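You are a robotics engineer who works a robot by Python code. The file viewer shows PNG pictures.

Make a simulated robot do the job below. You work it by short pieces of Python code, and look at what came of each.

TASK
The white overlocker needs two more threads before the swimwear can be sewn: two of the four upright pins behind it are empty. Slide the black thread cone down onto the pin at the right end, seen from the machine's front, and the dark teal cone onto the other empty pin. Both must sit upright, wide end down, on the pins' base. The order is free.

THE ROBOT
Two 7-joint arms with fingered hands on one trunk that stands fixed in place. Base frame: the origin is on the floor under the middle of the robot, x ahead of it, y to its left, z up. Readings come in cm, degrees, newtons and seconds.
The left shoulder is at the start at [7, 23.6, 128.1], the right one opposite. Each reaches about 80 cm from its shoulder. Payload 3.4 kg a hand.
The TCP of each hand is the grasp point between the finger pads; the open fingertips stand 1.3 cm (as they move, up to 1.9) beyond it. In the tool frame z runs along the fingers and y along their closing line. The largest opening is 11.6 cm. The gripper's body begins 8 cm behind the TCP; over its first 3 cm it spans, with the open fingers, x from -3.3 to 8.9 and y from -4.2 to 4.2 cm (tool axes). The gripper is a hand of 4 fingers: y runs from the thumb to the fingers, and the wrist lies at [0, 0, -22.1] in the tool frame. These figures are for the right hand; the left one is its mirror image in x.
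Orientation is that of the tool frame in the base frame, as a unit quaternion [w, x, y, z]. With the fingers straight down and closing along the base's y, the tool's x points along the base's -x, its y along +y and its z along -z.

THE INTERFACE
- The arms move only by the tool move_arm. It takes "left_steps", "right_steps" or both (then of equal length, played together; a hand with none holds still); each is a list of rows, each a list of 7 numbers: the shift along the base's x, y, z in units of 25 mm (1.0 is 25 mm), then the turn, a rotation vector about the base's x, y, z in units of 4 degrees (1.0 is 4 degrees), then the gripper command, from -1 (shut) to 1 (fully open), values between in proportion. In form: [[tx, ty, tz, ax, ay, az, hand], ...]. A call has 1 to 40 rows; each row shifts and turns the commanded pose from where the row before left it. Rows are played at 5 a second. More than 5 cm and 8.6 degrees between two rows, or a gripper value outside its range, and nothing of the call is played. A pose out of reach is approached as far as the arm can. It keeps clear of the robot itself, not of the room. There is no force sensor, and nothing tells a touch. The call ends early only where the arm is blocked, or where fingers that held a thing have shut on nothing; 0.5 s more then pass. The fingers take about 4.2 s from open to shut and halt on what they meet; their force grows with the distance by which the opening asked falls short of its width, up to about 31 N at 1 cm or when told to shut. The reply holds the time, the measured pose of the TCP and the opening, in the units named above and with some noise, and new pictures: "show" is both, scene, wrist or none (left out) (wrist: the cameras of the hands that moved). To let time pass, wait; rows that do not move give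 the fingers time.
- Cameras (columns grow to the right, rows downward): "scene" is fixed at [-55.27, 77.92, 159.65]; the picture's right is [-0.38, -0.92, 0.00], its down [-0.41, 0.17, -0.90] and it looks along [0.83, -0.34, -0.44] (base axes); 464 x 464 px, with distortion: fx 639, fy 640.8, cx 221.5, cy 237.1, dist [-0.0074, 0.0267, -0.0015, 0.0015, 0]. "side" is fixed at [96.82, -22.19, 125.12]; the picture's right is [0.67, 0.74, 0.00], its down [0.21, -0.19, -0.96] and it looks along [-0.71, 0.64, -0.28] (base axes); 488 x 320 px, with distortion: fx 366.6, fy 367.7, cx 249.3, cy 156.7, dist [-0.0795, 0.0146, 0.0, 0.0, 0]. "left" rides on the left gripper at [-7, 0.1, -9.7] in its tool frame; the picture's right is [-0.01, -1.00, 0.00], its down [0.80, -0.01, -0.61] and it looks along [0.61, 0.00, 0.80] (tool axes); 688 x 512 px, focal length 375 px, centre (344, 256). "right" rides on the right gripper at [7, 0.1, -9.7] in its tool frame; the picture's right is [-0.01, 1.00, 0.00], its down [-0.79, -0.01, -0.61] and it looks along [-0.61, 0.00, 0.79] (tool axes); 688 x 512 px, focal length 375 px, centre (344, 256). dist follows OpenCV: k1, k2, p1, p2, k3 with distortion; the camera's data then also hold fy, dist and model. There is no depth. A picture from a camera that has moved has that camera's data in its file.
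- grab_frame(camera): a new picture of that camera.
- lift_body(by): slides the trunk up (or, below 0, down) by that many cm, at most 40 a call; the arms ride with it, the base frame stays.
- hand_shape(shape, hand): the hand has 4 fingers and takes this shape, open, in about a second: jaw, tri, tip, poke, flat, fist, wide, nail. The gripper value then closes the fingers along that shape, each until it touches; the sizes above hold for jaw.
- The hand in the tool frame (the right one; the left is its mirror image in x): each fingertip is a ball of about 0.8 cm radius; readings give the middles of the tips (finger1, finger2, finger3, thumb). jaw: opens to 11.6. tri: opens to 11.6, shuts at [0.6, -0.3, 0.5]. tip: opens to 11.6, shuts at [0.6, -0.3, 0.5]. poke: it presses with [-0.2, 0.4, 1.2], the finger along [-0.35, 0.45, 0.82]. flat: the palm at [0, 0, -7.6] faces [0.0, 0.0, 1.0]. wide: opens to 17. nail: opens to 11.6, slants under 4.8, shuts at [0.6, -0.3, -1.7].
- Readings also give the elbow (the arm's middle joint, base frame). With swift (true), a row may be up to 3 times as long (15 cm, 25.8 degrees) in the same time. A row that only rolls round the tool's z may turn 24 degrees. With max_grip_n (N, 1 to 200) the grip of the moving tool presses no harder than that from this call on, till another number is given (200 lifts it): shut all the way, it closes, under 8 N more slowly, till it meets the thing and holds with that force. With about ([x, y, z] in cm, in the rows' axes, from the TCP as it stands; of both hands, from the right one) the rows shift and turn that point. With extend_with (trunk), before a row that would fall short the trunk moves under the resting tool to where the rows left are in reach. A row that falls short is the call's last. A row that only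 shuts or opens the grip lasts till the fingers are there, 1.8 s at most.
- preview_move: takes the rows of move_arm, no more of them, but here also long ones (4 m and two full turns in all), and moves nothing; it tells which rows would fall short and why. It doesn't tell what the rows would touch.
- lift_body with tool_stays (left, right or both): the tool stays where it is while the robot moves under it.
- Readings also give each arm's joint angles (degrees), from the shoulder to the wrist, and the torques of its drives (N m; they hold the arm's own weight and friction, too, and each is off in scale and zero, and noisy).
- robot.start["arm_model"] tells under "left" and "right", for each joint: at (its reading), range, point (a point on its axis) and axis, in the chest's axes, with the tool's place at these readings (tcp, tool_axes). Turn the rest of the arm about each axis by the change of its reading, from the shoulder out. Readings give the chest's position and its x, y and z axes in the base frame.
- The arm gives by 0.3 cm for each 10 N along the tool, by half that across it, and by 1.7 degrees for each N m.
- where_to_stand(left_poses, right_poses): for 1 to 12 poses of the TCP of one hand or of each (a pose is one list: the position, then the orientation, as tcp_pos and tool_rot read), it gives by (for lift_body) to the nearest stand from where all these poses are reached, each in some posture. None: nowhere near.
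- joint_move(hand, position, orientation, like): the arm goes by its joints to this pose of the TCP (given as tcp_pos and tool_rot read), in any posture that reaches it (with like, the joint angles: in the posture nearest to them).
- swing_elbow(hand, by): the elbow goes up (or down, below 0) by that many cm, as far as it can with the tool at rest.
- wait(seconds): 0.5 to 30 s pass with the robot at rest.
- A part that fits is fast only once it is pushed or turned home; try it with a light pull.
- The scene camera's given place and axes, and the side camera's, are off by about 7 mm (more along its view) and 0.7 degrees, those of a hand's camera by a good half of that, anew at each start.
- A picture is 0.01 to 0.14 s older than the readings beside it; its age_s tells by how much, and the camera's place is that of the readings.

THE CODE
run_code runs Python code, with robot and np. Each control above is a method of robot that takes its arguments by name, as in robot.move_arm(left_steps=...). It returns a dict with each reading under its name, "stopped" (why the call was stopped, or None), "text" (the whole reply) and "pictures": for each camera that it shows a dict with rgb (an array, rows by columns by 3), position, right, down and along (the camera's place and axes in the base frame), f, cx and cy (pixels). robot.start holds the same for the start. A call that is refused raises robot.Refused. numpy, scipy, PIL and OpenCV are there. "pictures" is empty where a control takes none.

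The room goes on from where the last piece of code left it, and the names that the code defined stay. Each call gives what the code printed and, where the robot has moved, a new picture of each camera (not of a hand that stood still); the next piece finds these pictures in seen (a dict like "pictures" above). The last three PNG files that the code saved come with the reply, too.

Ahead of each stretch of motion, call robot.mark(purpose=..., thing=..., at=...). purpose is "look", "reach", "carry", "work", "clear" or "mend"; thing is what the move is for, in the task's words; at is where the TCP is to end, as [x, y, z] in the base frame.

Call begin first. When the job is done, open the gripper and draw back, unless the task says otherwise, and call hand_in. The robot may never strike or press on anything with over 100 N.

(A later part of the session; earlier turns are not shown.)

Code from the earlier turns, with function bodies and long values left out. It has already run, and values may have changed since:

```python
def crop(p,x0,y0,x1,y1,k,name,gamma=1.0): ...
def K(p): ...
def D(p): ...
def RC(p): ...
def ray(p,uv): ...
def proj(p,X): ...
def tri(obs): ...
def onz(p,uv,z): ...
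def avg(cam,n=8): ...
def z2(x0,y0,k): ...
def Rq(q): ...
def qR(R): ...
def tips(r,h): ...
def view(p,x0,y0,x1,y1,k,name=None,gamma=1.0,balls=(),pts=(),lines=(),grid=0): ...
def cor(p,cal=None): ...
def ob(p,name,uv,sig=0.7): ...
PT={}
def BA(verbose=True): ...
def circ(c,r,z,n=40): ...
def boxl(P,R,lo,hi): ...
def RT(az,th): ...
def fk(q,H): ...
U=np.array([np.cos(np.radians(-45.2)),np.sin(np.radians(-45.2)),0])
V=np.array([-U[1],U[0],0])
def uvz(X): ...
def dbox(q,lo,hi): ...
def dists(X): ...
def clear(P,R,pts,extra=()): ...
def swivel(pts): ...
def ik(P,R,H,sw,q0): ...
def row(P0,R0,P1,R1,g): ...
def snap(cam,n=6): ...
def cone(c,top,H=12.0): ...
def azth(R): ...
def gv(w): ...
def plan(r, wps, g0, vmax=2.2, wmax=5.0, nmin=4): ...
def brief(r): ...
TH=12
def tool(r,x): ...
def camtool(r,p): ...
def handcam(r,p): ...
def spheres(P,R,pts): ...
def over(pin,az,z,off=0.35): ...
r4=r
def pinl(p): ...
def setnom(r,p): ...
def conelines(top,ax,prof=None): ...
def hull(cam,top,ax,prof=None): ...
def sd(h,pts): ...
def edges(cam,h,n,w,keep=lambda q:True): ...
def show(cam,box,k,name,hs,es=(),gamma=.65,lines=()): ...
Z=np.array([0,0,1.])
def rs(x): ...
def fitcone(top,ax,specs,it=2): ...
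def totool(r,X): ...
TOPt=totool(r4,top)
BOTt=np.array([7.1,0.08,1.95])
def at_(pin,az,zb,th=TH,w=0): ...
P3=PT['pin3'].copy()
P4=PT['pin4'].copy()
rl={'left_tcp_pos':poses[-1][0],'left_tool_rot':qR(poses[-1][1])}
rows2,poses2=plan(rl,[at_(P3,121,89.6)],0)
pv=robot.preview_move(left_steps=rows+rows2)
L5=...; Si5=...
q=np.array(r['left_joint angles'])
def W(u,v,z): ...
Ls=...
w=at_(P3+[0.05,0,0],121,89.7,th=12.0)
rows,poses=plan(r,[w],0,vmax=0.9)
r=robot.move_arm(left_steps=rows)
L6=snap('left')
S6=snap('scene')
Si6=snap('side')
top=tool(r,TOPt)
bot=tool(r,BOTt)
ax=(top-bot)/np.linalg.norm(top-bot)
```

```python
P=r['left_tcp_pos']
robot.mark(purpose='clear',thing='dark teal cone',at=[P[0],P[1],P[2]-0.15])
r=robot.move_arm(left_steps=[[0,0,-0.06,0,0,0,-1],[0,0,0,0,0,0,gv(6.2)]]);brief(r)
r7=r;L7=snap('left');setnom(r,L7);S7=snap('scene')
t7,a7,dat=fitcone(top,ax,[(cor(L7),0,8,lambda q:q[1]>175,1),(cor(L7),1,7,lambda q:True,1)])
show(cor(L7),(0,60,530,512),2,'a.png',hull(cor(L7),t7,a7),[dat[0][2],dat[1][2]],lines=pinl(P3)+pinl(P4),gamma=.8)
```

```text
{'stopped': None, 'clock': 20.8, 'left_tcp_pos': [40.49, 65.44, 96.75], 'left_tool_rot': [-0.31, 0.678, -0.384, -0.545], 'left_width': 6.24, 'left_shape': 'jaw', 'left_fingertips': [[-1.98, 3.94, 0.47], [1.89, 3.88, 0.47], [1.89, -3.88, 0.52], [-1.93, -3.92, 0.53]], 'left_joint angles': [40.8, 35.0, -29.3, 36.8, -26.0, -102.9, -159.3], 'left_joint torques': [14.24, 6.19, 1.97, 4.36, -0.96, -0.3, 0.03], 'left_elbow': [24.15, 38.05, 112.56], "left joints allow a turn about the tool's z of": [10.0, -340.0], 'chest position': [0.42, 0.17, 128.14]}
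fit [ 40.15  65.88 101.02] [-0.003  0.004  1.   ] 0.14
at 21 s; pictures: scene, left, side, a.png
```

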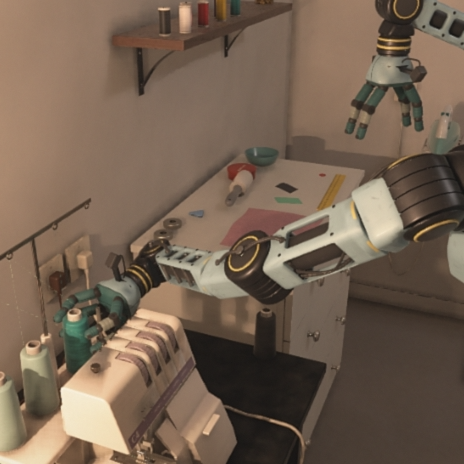

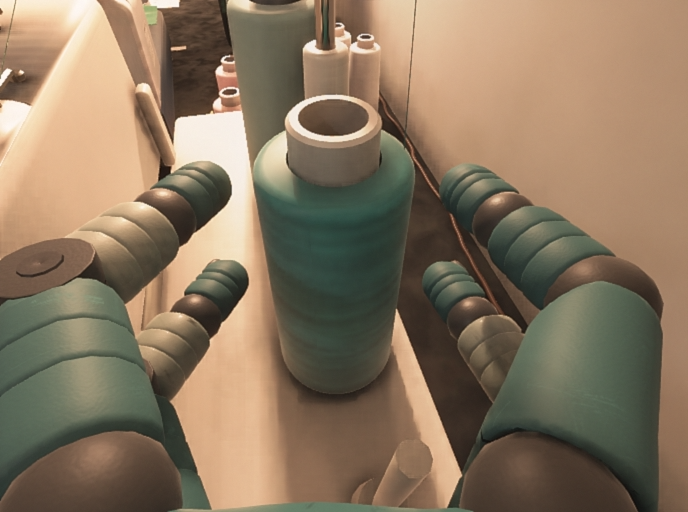

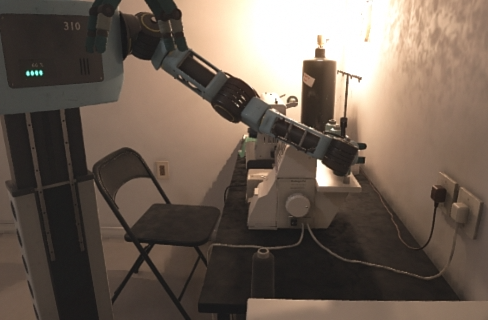

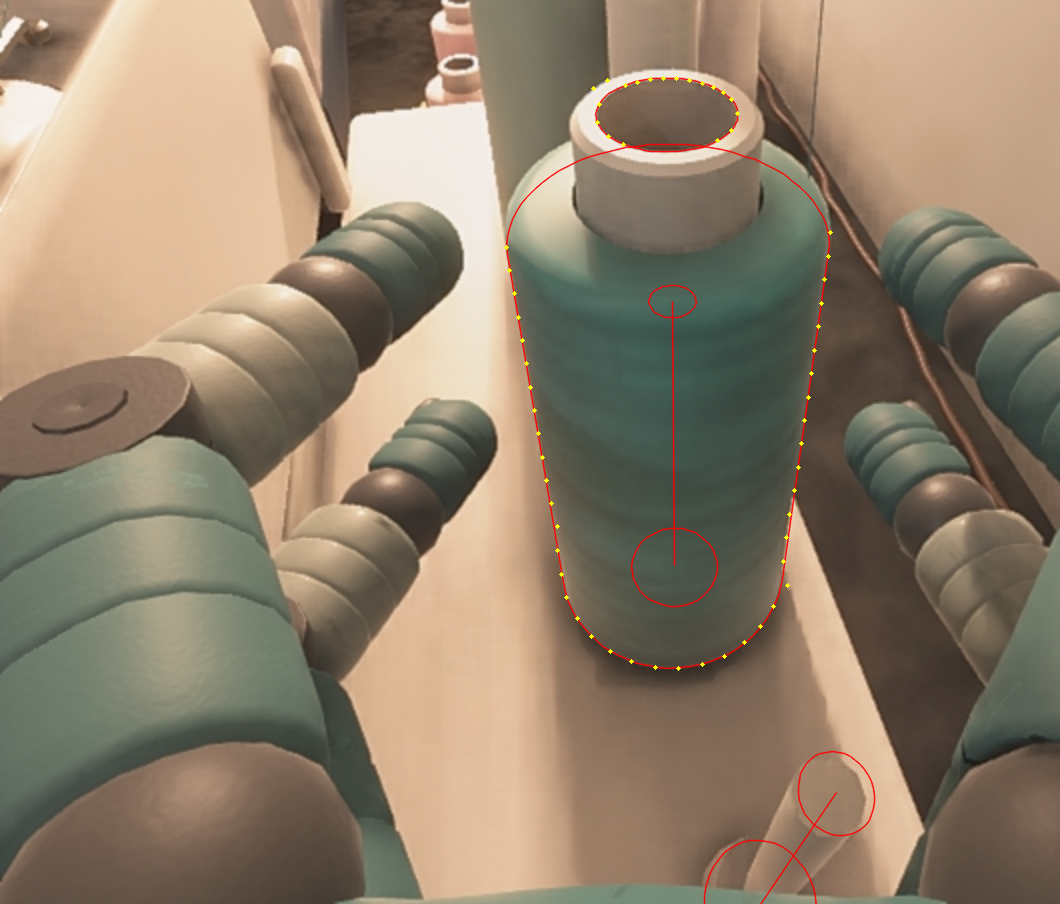

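```python
P=np.array(r['left_tcp_pos'])
AZB=25;zb_=RT(AZB,TH)[:,2]
BK=PT['black']+[-0.05,0,0]
GB=np.array([BK[0],BK[1],81.05])-0.45*zb_
wps=[list(P+U*1.0+V*.1+Z*5)+[120.5,TH,6.2],list(P+U*5+Z*7)+[114,TH,6.2],[52,54,103,88,TH,7],[52.5,39,98,52,TH,8],list(GB-3.5*zb_+Z*8.7)+[AZB,TH,8]]
rows,poses=plan(r,wps,6.2,vmax=2.6,wmax=6)
def pinclear(P,R,items):
    o=[]
    for n,X,rr in spheres(P,R,None):
        if n=='tip': X=X-R[:,1]*np.sign((X-P)@R[:,1])*.3;rr=.8
        for k,c_,cr in items:o.append((round(float(np.hypot(max(np.linalg.norm(X[:2]-c_[:2])-cr,0),max(X[2]-c_[2],0))-rr),1),n,k))
    return min(o)
for Pp,R in poses: print(Pp.round(1),clear(Pp,R,None)[0],pinclear(Pp,R,[('teal',t7,2.3),('pin4',P4,.4),('black',BK,2.3)]),(R.T@(P4-Pp)).round(1))
rl={'left_tcp_pos':poses[-1][0],'left_tool_rot':qR(poses[-1][1])}
rows2,poses2=plan(rl,[list(GB)+[AZB,TH,7]],8)
pv=robot.preview_move(left_steps=rows+rows2);print(len(rows),pv['text'])
```

```text
[40.5 65.4 97.6] (0.7, 'knuckle', 'mach') (-0.1, 'palm', 'pin4') [ 0.8 -1.6 -6.1]
[40.7 65.3 99.2] (0.8, 'knuckle', 'mach') (0.7, 'tip', 'teal') [ 2.4 -1.5 -5.6]
[ 41.1  65.  101.2] (0.8, 'knuckle', 'mach') (0.6, 'tip', 'teal') [ 4.1 -1.4 -4.7]
[ 42.   64.  102.8] (1.5, 'knuckle', 'mach') (0.9, 'tip', 'teal') [ 5.4 -1.1 -3.1]
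[ 43.8  62.1 103.7] (2.1, 'knuckle', 'mach') (2.3, 'tip', 'teal') [ 5.8 -0.6 -0.4]
[ 45.7  60.5 103.7] (2.5, 'knuckle', 'mach') (3.8, 'tip', 'teal') [5.4 0.4 1.8]
[ 47.9  58.8 103.6] (3.9, 'knuckle', 'mach') (3.7, 'tip', 'pin4') [4.8 2.3 3.9]
[ 50.1  57.1 103.4] (5.5, 'knuckle', 'mach') (4.5, 'tip', 'pin4') [4.3 4.4 5.5]
[ 51.6  55.3 103.2] (6.8, 'knuckle', 'mach') (5.9, 'tip', 'pin4') [3.7 6.4 6.8]
[ 52.1  53.3 102.9] (7.3, 'tip', 'mach') (7.2, 'tip', 'pin4') [3.2 7.5 8. ]
[ 52.2  51.2 102.4] (7.8, 'tip', 'mach') (8.7, 'tip', 'pin4') [2.5 8.7 9.1]
[ 52.3  48.8 101.7] (8.7, 'tip', 'mach') (10.5, 'tip', 'pin4') [ 1.5 10.3 10.2]
[ 52.4  46.4 100.8] (10.0, 'tip', 'mach') (12.4, 'tip', 'pin4') [ 0.4 12.3 11.1]
[52.4 43.9 99.9] (11.4, 'tip', 'mach') (14.4, 'tip', 'pin4') [-0.7 14.5 11.8]
[52.5 41.4 98.9] (12.2, 'tip', 'plate') (13.5, 'palm', 'black') [-1.7 16.9 12.2]
[52.5 39.1 98. ] (13.3, 'tip', 'plate') (12.0, 'palm', 'black') [-2.7 19.3 12.4]
[52.4 36.8 97.2] (14.5, 'tip', 'plate') (10.2, 'knuckle', 'black') [-3.6 21.6 12.5]
[52.  34.6 96.3] (15.3, 'knuckle', 'wheel') (8.7, 'knuckle', 'black') [-4.5 23.9 12.5]
[51.4 32.4 95.3] (15.8, 'knuckle', 'wheel') (7.6, 'knuckle', 'black') [-5.5 26.  12.5]
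[50.7 30.2 94.4] (15.5, 'knuckle', 'chest') (6.2, 'tip', 'black') [-6.5 28.2 12.5]
[49.8 28.1 93.4] (14.6, 'knuckle', 'chest') (4.9, 'tip', 'black') [-7.5 30.2 12.5]
[48.8 25.9 92.4] (13.6, 'tip', 'chest') (3.9, 'tip', 'black') [-8.5 32.3 12.5]
[47.8 24.1 91.5] (12.9, 'tip', 'chest') (3.2, 'tip', 'black') [-9.5 34.  12.6]
[47.1 23.  90.9] (12.4, 'tip', 'chest') (3.2, 'tip', 'black') [-10.1  35.2  12.7]
[46.8 22.4 90.6] (12.2, 'tip', 'chest') (3.5, 'tip', 'black') [-10.4  35.7  12.8]
25 every row is in reach
left fingertips at the last pose, as now bent (base frame): [[49.1, 27.7, 82.9], [48.4, 27.4, 79.2], [51.7, 20.3, 79.2], [52.4, 20.6, 82.9]]
at 21 s; pictures: scene, side
```

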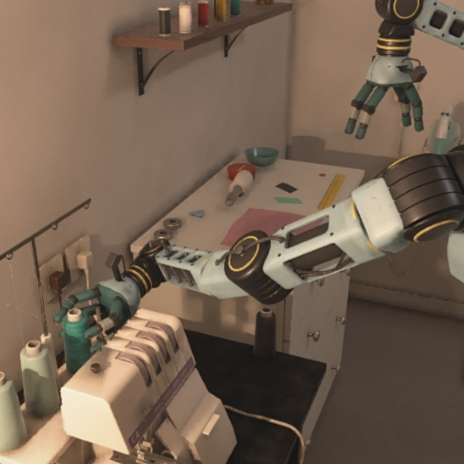

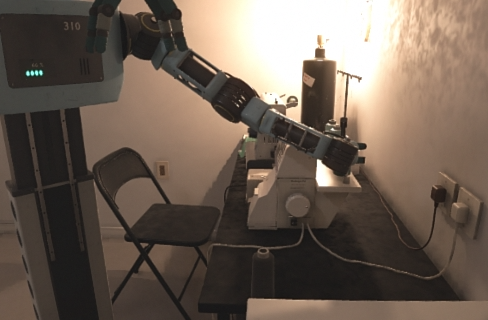

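```python
robot.mark(purpose='reach',thing='black thread cone',at=[float(x) for x in GB])
r=robot.move_arm(left_steps=rows);brief(r)
r8=r;L8=snap('left');setnom(r,L8);S8=snap('scene');Si8=snap('side')
tb,ab,dat=fitcone(BK,Z,[(cor(L8),0,6,lambda q:q[1]>proj(cor(L8),BK)[0][1]+25,1),(cor(L8),1,4,lambda q:True,1)])
show(cor(L8),(250,190,430,430),4,'a.png',hull(cor(L8),tb,ab),[dat[0][2],dat[1][2]],gamma=.5)
print(onz(cor(L8),proj(cor(L8),tb)[0],85.65))
view(cor(Si8),290,110,380,200,10,'b.png',.8)
show(cor(S8),(0,280,140,450),6,'c.png',hull(cor(S8),t7,a7),gamma=.8)
```

```text
{'stopped': None, 'clock': 27.0, 'left_tcp_pos': [46.89, 22.34, 90.67], 'left_tool_rot': [0.613, -0.17, 0.759, 0.139], 'left_width': 8.1, 'left_shape': 'jaw', 'left_fingertips': [[-1.87, 4.77, 0.48], [1.82, 4.64, 0.47], [1.92, -4.76, 0.54], [-1.88, -4.82, 0.51]], 'left_joint angles': [16.5, 38.4, -72.3, 104.6, -49.9, -88.3, -164.2], 'left_joint torques': [8.26, 1.67, 3.43, 5.55, -0.95, -0.15, 0.06], 'left_elbow': [14.5, 38.22, 106.4], "left joints allow a turn about the tool's z of": [10.0, -350.0], 'chest position': [0.28, 0.08, 128.09]}
fit [50.65 24.26 85.29] [0.015 0.005 1.   ] 0.32
[50.38217159 24.11726734 85.65      ]
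at 27 s; pictures: scene, left, side, a.png, b.png, c.png
```

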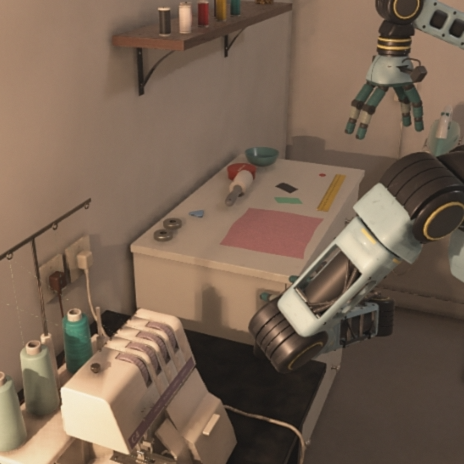

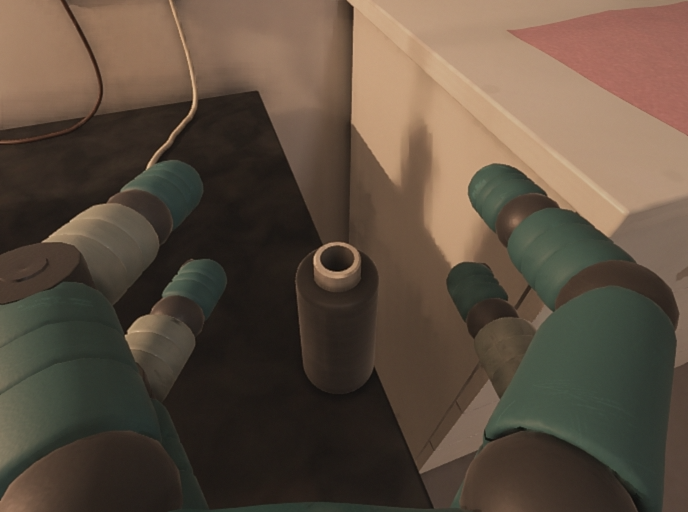

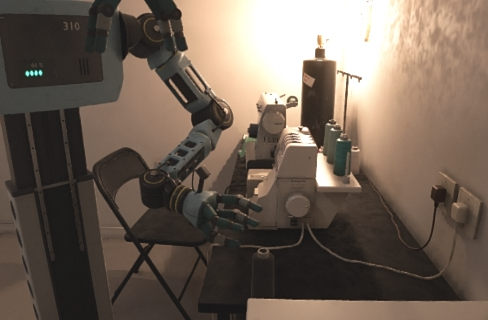

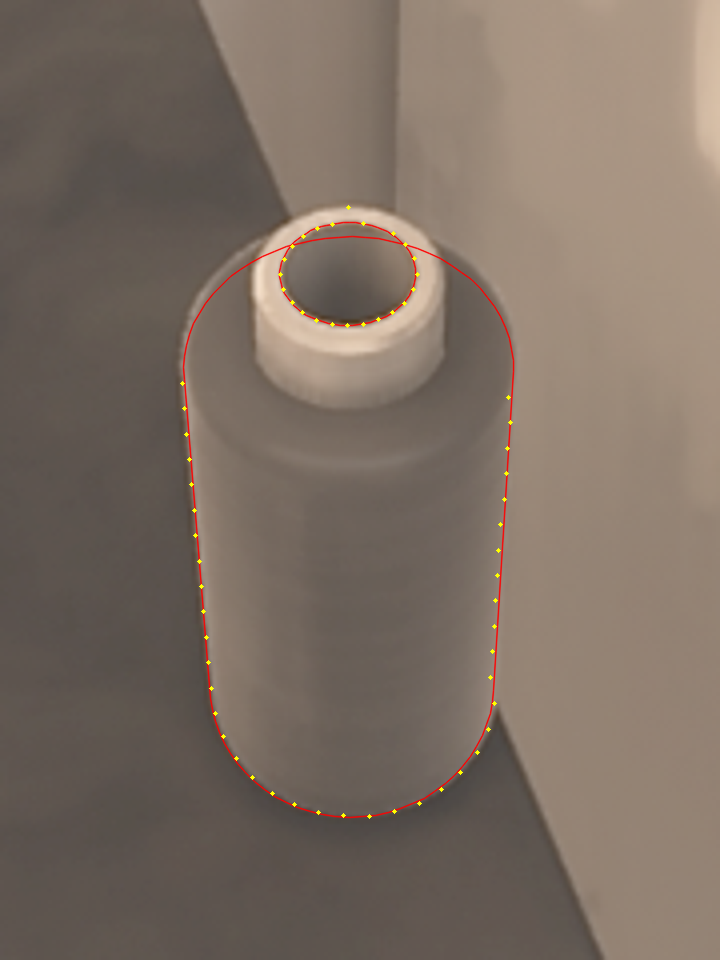

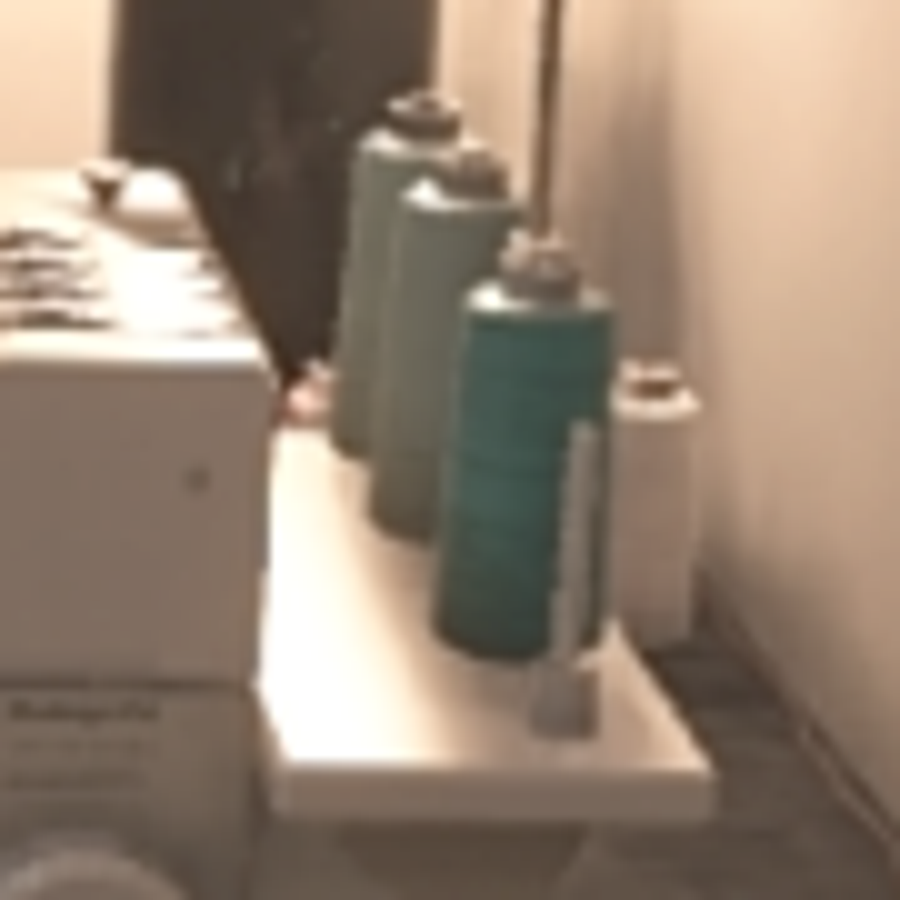

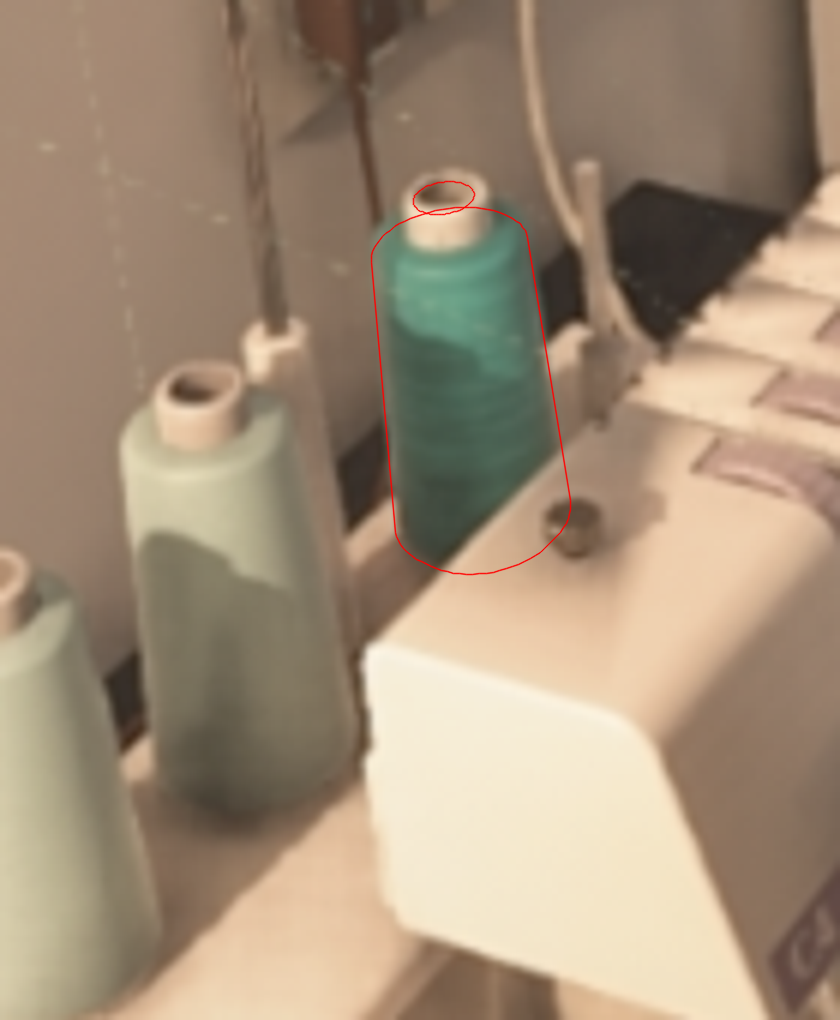

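```python
BK=np.array([50.38,24.09,85.63])
GB=np.array([BK[0],BK[1],81.0])-0.45*zb_
rows,poses=plan(r,[list(GB-2.2*zb_+Z*2.2)+[AZB,TH,7.6],list(GB)+[AZB,TH,7]],8,vmax=1.5)
print(min(pinclear(Pp,R,[('black',BK,2.3)]) for Pp,R in poses))
robot.mark(purpose='reach',thing='black thread cone',at=[float(x) for x in GB])
r=robot.move_arm(left_steps=rows+[[0,0,0,0,0,0,-1]],max_grip_n=15);brief(r);print(GB)
r9=r;L9=snap('left');setnom(r,L9)
top=tool(r,TOPt);bot=tool(r,BOTt);ax=(top-bot)/np.linalg.norm(top-bot)
top,ax,dat=fitcone(top,ax,[(cor(L9),0,8,lambda q:q[1]>175,1),(cor(L9),1,7,lambda q:True,1)])
show(cor(L9),(160,60,520,410),3,'a.png',hull(cor(L9),top,ax),[dat[0][2],dat[1][2]],gamma=.5)
print(totool(r,top),totool(r,top-11.9*ax))
```

```text
(0.8, 'tip', 'black')
{'stopped': None, 'clock': 31.1, 'left_tcp_pos': [49.9, 23.81, 81.07], 'left_tool_rot': [0.616, -0.169, 0.758, 0.134], 'left_width': 3.86, 'left_shape': 'jaw', 'left_fingertips': [[-1.93, 2.63, 0.43], [1.9, 2.82, 0.49], [1.88, -2.73, 0.51], [-1.94, -2.54, 0.41]], 'left_joint angles': [18.2, 28.4, -74.1, 76.0, -53.9, -77.0, -148.5], 'left_joint torques': [8.36, 1.7, 2.81, 4.87, -0.74, -0.41, -0.02], 'left_elbow': [15.65, 34.23, 104.18], "left joints allow a turn about the tool's z of": [30.0, -330.0], 'chest position': [0.29, 0.07, 128.09]}
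[49.98107375 23.90397763 81.09356026]
fit [50.16 24.12 85.58] [-0.005  0.     1.   ] 0.14
[-4.4854232   0.14592298 -0.5721057 ] [7.14937848 0.17924197 1.92594947]
at 31 s; pictures: scene, left, side, a.png
```

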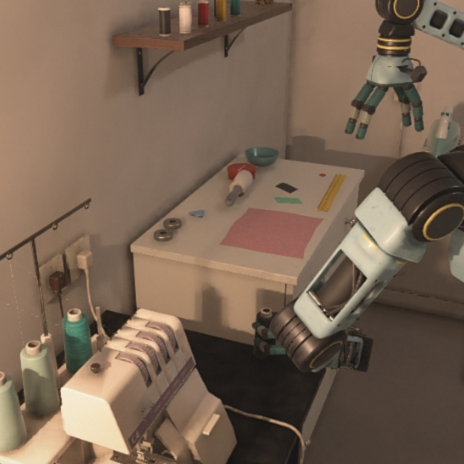

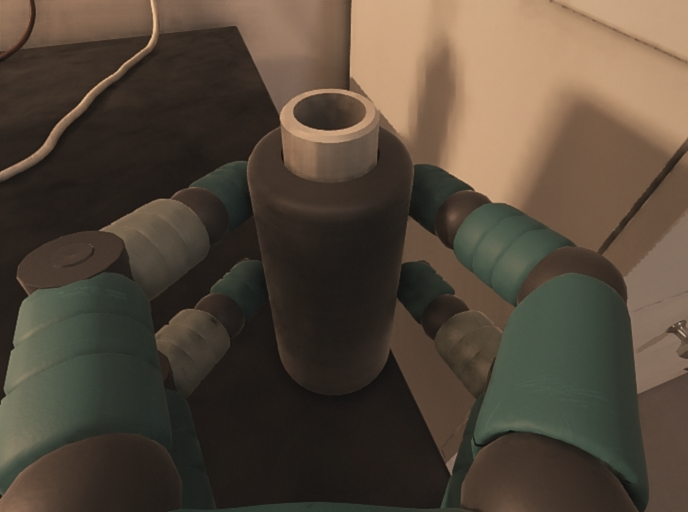

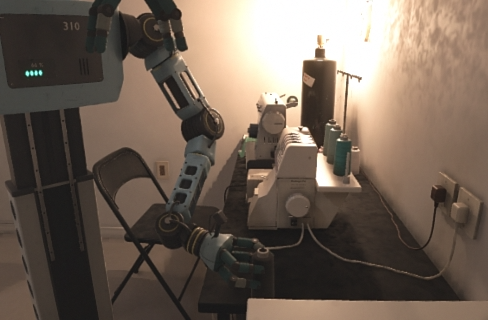

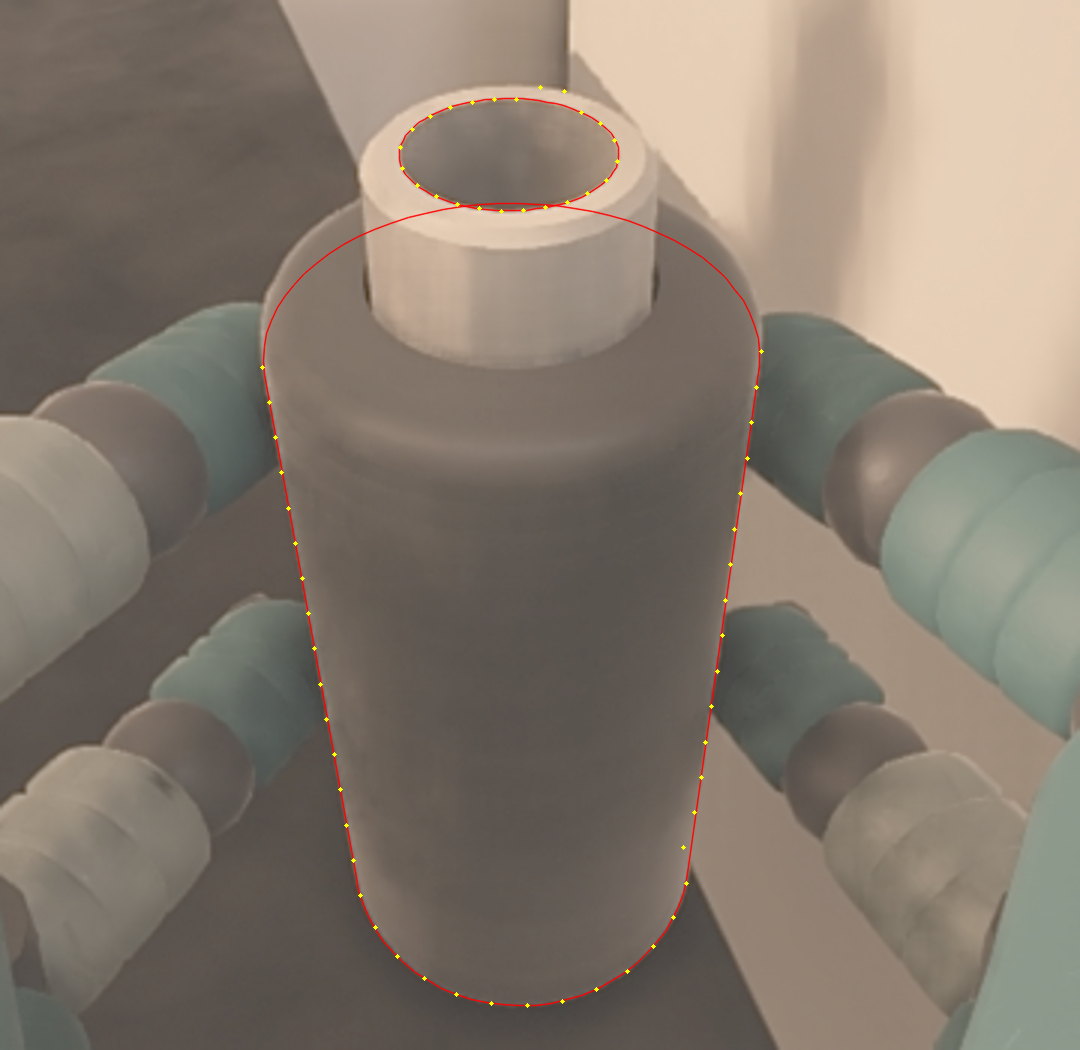

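```python
TOPt=totool(r,top);BOTt=np.array([7.13,0.14,1.95])
ob(L7,'pin4',z2(0,60,2)(829,792),5);ob(L6,'pin4',z2(150,60,2)(528,805),5);BA(False);print(PT['pin4'],PT['pin3'])
P4=PT['pin4'].copy()
for az in (110,114,118):
  for zb in (99.0,89.2):
    for sw in (15,-35,-55):
        w=at_(P4,az,zb);qq,cst=ik(np.array(w[:3]),RT(az,TH),128.1,sw,np.array([40,35,-30,40,-25,-103,-160.]));cl_=clear(w[:3],RT(az,TH),fk(qq,128.1)[2])
        print(az,zb,sw,qq.round(0),round(cst,3),[next(x for x in cl_ if x[1]==n)[:2] for n in('knuckle','palm','fore')])
P=np.array(r['left_tcp_pos'])
AZ4=114
rows,poses=plan(r,[list(P+[0.1,0.3,5])+[26,TH,0],[54,39,99,55,TH,0],[52,53,106,92,TH,0],at_(P4,AZ4,99.0)],0,vmax=2.8,wmax=6)
rl={'left_tcp_pos':poses[-1][0],'left_tool_rot':qR(poses[-1][1])}
rows2,poses2=plan(rl,[at_(P4,AZ4,89.2)],0)
print(len(rows),robot.preview_move(left_steps=rows+rows2)['text'])
qq=np.array(r['left_joint angles'])
for Pp,R in poses[::2]:
    qq,cst=ik(Pp,R,128.1,-35,qq);print((Pp+R@BOTt).round(1),qq.round(0),clear(Pp,R,fk(qq,128.1)[2])[0])
```

```text
[45.06902736 60.89291425 98.11596549] [40.2831204  65.74878405 98.09546966]
110 99.0 15 [  77.   53. -103.   66.   29. -114. -146.] 0.0 [(4.7, 'knuckle'), (7.6, 'palm'), (14.4, 'fore')]
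110 99.0 -35 [  39.   42.  -32.   66.  -26. -114. -174.] 0.0 [(4.7, 'knuckle'), (7.6, 'palm'), (10.1, 'fore')]
110 99.0 -55 [  33.   31.  -12.   66.  -47. -108. -183.] 0.0 [(4.7, 'knuckle'), (7.6, 'palm'), (10.0, 'fore')]
110 89.2 15 [  62.   41.  -96.   44.   26. -103. -142.] 0.0 [(0.8, 'knuckle'), (5.0, 'palm'), (9.7, 'fore')]
110 89.2 -35 [  40.   33.  -37.   44.  -25. -103. -160.] 0.0 [(0.8, 'knuckle'), (5.0, 'palm'), (8.3, 'fore')]
110 89.2 -55 [  36.   26.  -16.   44.  -45.  -99. -166.] 0.0 [(0.8, 'knuckle'), (5.0, 'palm'), (8.8, 'fore')]
114 99.0 15 [  77.   50. -102.   59.   31. -114. -147.] 0.0 [(4.9, 'knuckle'), (7.5, 'palm'), (14.1, 'fore')]
114 99.0 -35 [  43.   40.  -35.   59.  -25. -116. -172.] 0.0 [(4.9, 'knuckle'), (7.5, 'palm'), (10.7, 'fore')]
114 99.0 -55 [  38.   31.  -15.   59.  -46. -110. -180.] 0.0 [(4.9, 'knuckle'), (7.5, 'palm'), (10.6, 'fore')]
114 89.2 15 [  62.   35.  -96.   33.   28. -102. -144.] 0.0 [(1.1, 'knuckle'), (5.6, 'palm'), (10.7, 'fore')]
114 89.2 -35 [  46.   29.  -40.   33.  -23. -102. -158.] 0.0 [(1.1, 'knuckle'), (5.6, 'palm'), (9.7, 'fore')]
114 89.2 -55 [  43.   24.  -19.   33.  -43.  -99. -162.] 0.0 [(1.1, 'knuckle'), (5.6, 'palm'), (10.0, 'fore')]
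118 99.0 15 [  76.   46. -101.   52.   32. -115. -148.] 0.0 [(5.1, 'knuckle'), (7.4, 'palm'), (14.0, 'fore')]
118 99.0 -35 [  48.   38.  -37.   52.  -24. -116. -170.] 0.0 [(5.1, 'knuckle'), (7.4, 'palm'), (11.6, 'fore')]
118 99.0 -55 [  43.   30.  -17.   52.  -45. -111. -177.] 0.0 [(5.1, 'knuckle'), (7.4, 'palm'), (11.4, 'fore')]
118 89.2 15 [  67.   16. -200.   11.  132.  -87. -147.] 0.023 [(1.5, 'knuckle'), (6.1, 'palm'), (12.6, 'fore')]
118 89.2 -35 [  67.   16. -197.   11.  129.  -87. -147.] 0.023 [(1.5, 'knuckle'), (6.1, 'palm'), (12.6, 'fore')]
118 89.2 -55 [  58.   23.  -63.   11.   -2.  -96. -152.] 0.023 [(1.5, 'knuckle'), (6.1, 'palm'), (12.6, 'fore')]
22 every row is in reach
left fingertips at the last pose, as now bent (base frame): [[42.6, 60.4, 98.3], [42.7, 59.6, 94.6], [47.8, 61.8, 94.6], [47.4, 62.4, 98.3]]
[50.2 24.1 74.5] [  17.   29.  -71.   78.  -55.  -76. -151.] (5.2, 'tip', 'table')
[50.3 24.4 78.4] [  17.   33.  -70.   89.  -52.  -79. -157.] (9.1, 'tip', 'table')
[51.  26.3 82.6] [  17.   37.  -65.   97.  -48.  -83. -164.] (11.8, 'knuckle', 'chest')
[52.5 30.6 86.2] [  17.   38.  -57.  100.  -43.  -86. -169.] (14.1, 'knuckle', 'chest')
[53.8 35.7 89.4] [  19.   39.  -50.   99.  -38.  -90. -173.] (13.9, 'elb', 'mach')
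[54.1 40.4 92.2] [  22.   39.  -45.   97.  -35.  -95. -176.] (13.2, 'elb', 'mach')
[53.7 44.8 95.1] [  27.   39.  -42.   93.  -32. -101. -178.] (12.2, 'tip', 'mach')
[52.9 49.3 97.5] [  33.   38.  -40.   85.  -29. -107. -178.] (9.8, 'tip', 'mach')
[51.8 53.6 98.6] [  40.   37.  -39.   73.  -27. -110. -177.] (8.1, 'tip', 'mach')
[48.9 57.6 98.9] [  43.   38.  -38.   64.  -26. -113. -174.] (6.2, 'tip', 'mach')
[45.7 60.4 99. ] [  43.   40.  -35.   60.  -25. -115. -172.] (5.1, 'knuckle', 'mach')
at 31 s; pictures: scene, side
```

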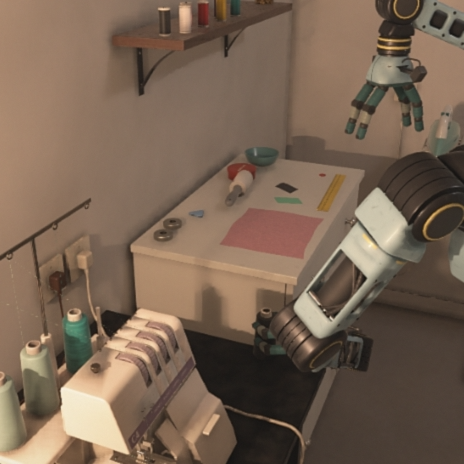

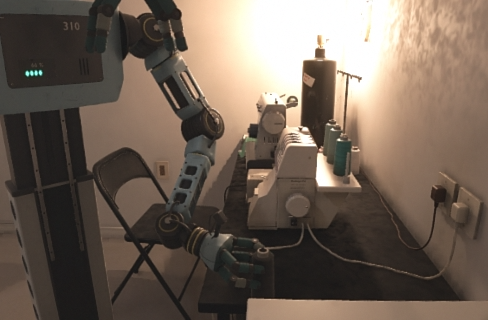

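```python
robot.mark(purpose='carry',thing='black thread cone',at=[float(x) for x in poses2[-1][0]])
r=robot.move_arm(left_steps=rows);brief(r)
r10=r;L10=snap('left');setnom(r,L10);S10=snap('scene');Si10=snap('side')
top=tool(r,TOPt);bot=tool(r,BOTt);ax=(top-bot)/np.linalg.norm(top-bot);print(top,bot,azth(Rq(r['left_tool_rot'])))
show(cor(L10),(200,260,480,512),4,'a.png',hull(cor(L10),top,ax),lines=pinl(P4),gamma=.7)
show(cor(S10),(40,220,160,380),7,'b.png',hull(cor(S10),top,ax),lines=pinl(P4)+[np.array([top,bot])],gamma=.8)
show(cor(Si10),(310,110,380,200),10,'c.png',hull(cor(Si10),top,ax),lines=pinl(P4),gamma=.8)
```

```text
{'stopped': None, 'clock': 36.3, 'left_tcp_pos': [45.57, 60.87, 106.39], 'left_tool_rot': [-0.34, 0.653, -0.423, -0.528], 'left_width': 3.82, 'left_shape': 'jaw', 'left_fingertips': [[-1.93, 2.63, 0.43], [1.9, 2.82, 0.49], [1.86, -2.7, 0.42], [-1.94, -2.54, 0.41]], 'left_joint angles': [43.2, 40.0, -34.0, 59.3, -25.3, -115.6, -172.6], 'left_joint torques': [15.83, 5.51, 3.37, 4.22, -1.17, -0.11, 0.05], 'left_elbow': [23.7, 39.79, 113.83], "left joints allow a turn about the tool's z of": [0.0, -360.0], 'chest position': [0.37, 0.19, 128.13]}
[ 45.28875829  61.16803885 110.89551836] [45.25957766 61.17058246 99.00946559] (np.float64(114.28658118254256), np.float64(12.181703390041452))
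at 36 s; pictures: scene, left, side, a.png, b.png, c.png
```

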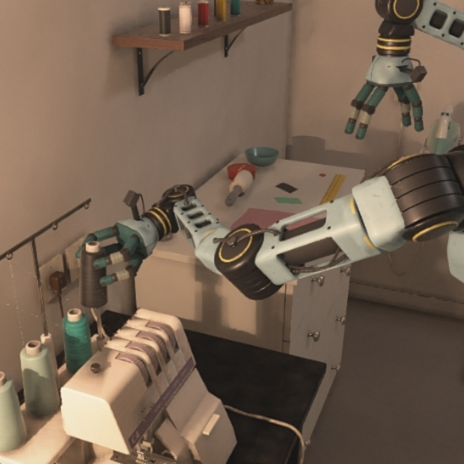

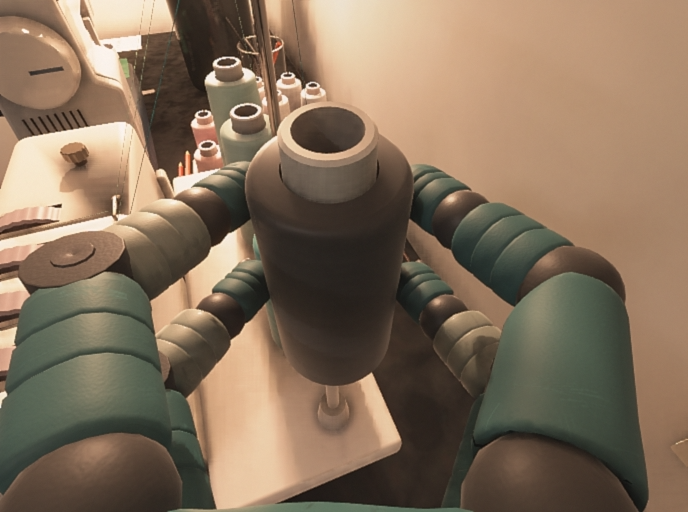

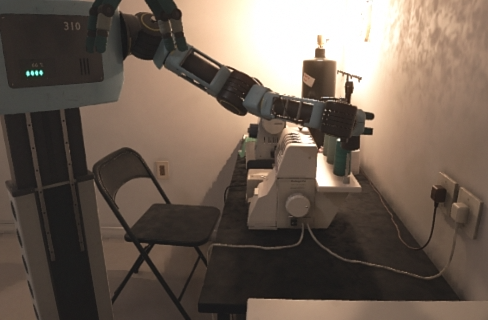

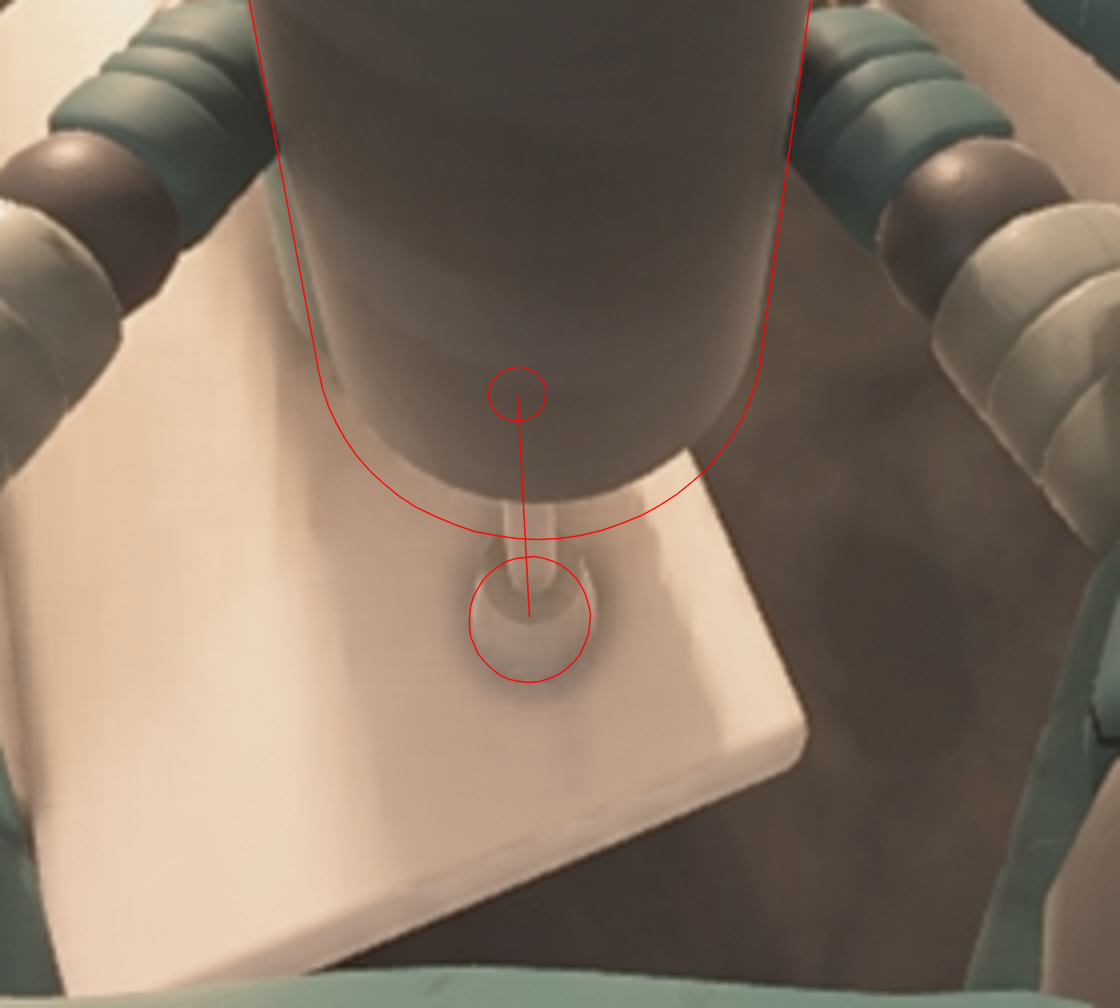

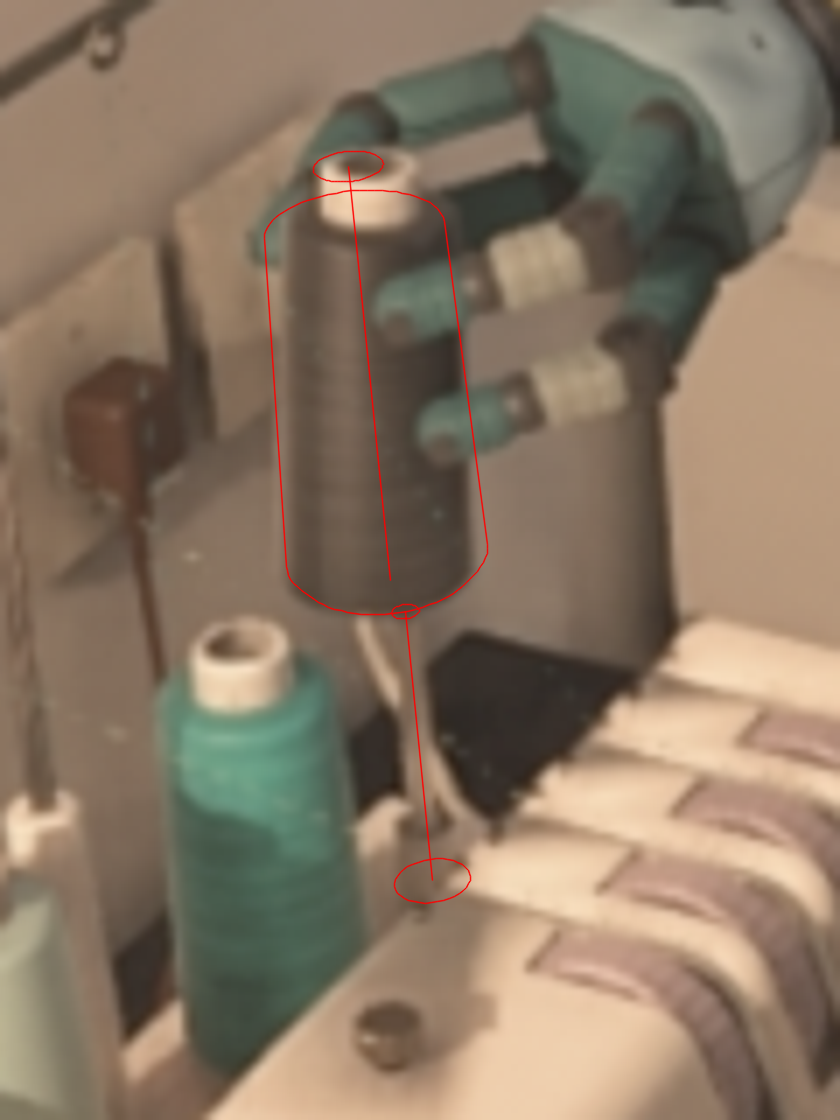

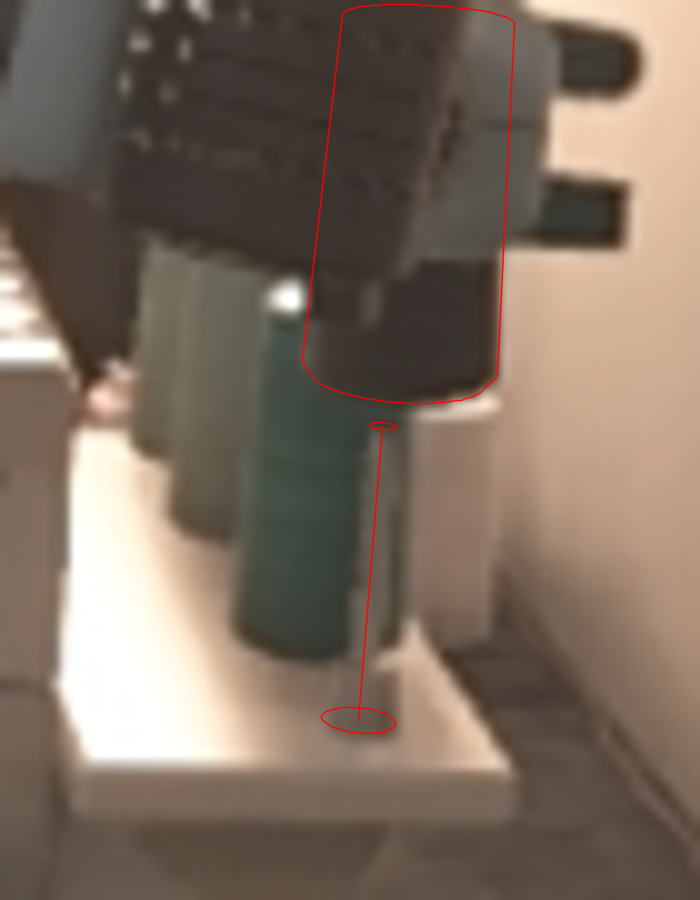

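```python
zz=Rq(r['left_tool_rot'])[:,2];hz=np.array([zz[0],zz[1],0]);hz/=np.linalg.norm(hz)
top,ax,dat=fitcone(top-.5*hz,ax-.07*hz,[(cor(L10),0,6,lambda q:q[1]>185,1),(cor(L10),1,5,lambda q:True,1),(cor(S10),0,1.8,lambda q:q[1]>259 and(q[0]<95 or q[1]>290),.4)],it=3)
show(cor(L10),(220,70,450,410),3,'a.png',hull(cor(L10),top,ax),[dat[0][2],dat[1][2]])
show(cor(S10),(60,230,130,320),10,'b.png',hull(cor(S10),top,ax),[dat[2][2]])
print(top-11.9*ax,P4,totool(r,top),totool(r,top-11.9*ax),np.degrees(ax@hz))
```

```text
fit [ 45.49  60.65 110.76] [ 0.037 -0.088  0.995] 0.36
[45.05579469 61.69684586 98.91743898] [45.06902736 60.89291425 98.11596549] [-4.23789172  0.17165768 -1.09036777] [7.10096469 0.10937407 2.52023553] -5.472639763411803
at 36 s; pictures: a.png, b.png
```

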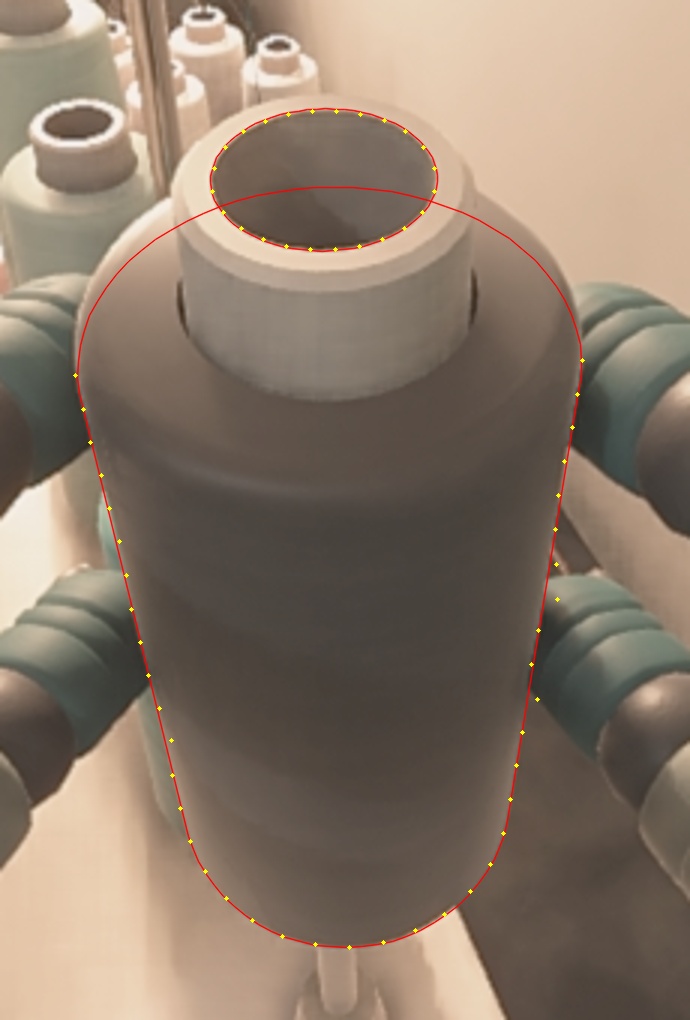

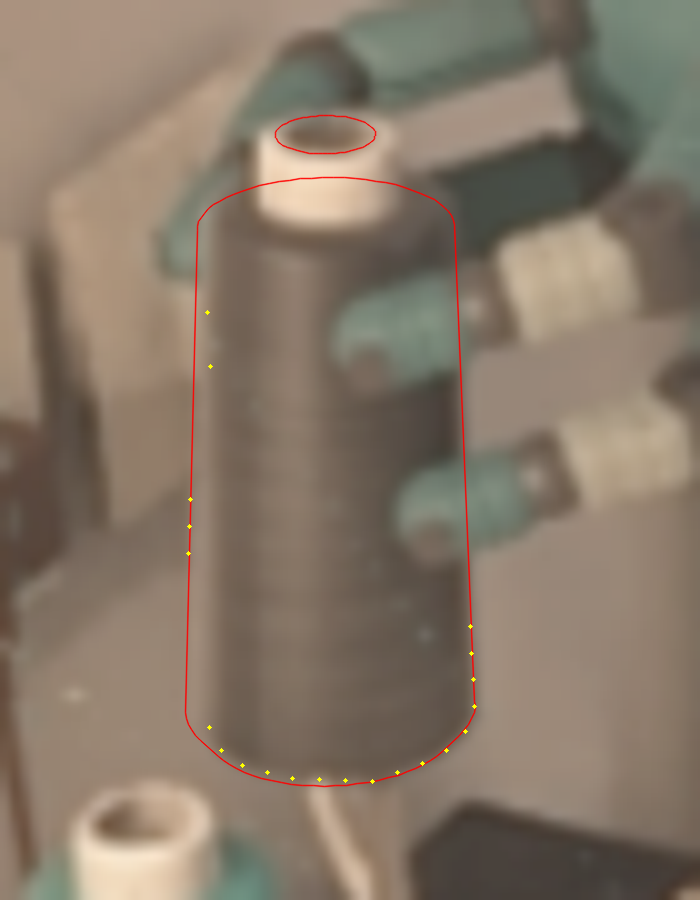

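```python
TOPt=totool(r,top);BOTt=np.array([7.1,0.11,2.42])
w=at_(P4,AZ4,98.7,th=17.2)
rows,poses=plan(r,[w],0,nmin=3)
robot.mark(purpose='carry',thing='black thread cone',at=[float(x) for x in at_(P4,AZ4,89.2,th=17.2)[:3]])
r=robot.move_arm(left_steps=rows);brief(r)
r11=r;L11=snap('left');setnom(r,L11);S11=snap('scene');Si11=snap('side')
top=tool(r,TOPt);bot=tool(r,BOTt);ax=(top-bot)/np.linalg.norm(top-bot);print(top,bot,azth(Rq(r['left_tool_rot'])))
top,ax,dat=fitcone(top,ax,[(cor(L11),0,6,lambda q:q[1]>185,1),(cor(L11),1,5,lambda q:True,1),(cor(S11),0,1.8,lambda q:q[1]>261 and(q[0]<95 or q[1]>292),.4)],it=3)
print(top-11.9*ax,P4,totool(r,top),totool(r,top-11.9*ax))
show(cor(L11),(200,80,480,470),3,'a.png',hull(cor(L11),top,ax),lines=pinl(P4),gamma=.7)
show(cor(S11),(40,220,160,380),7,'b.png',hull(cor(S11),top,ax),lines=pinl(P4)+[np.array([top,top-11.9*ax])],gamma=.8)
show(cor(Si11),(310,110,380,200),10,'c.png',hull(cor(Si11),top,ax),lines=pinl(P4),gamma=.8)
```

```text
{'stopped': None, 'clock': 37.7, 'left_tcp_pos': [45.56, 60.9, 106.09], 'left_tool_rot': [-0.333, 0.665, -0.434, -0.508], 'left_width': 3.82, 'left_shape': 'jaw', 'left_fingertips': [[-1.93, 2.63, 0.43], [1.9, 2.82, 0.49], [1.86, -2.7, 0.42], [-1.94, -2.54, 0.41]], 'left_joint angles': [42.2, 40.8, -32.2, 61.7, -23.3, -115.4, -172.7], 'left_joint torques': [14.57, 5.98, 3.67, 5.02, -1.11, -0.14, 0.05], 'left_elbow': [23.42, 40.34, 113.9], "left joints allow a turn about the tool's z of": [0.0, -360.0], 'chest position': [0.37, 0.2, 128.13]}
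[ 45.37212581  60.87984265 110.46520187] [45.28112484 61.29881609 98.60390126] (np.float64(113.62494983132866), np.float64(15.173924868304361))
fit [ 45.38  60.86 110.48] [ 0.01  -0.045  0.999] 0.56
[45.25858135 61.39467304 98.59606851] [45.06902736 60.89291425 98.11596549] [-4.24900954  0.17012809 -1.11856355] [7.08224314 0.09220375 2.51553064]
at 38 s; pictures: scene, side, a.png, b.png, c.png
```

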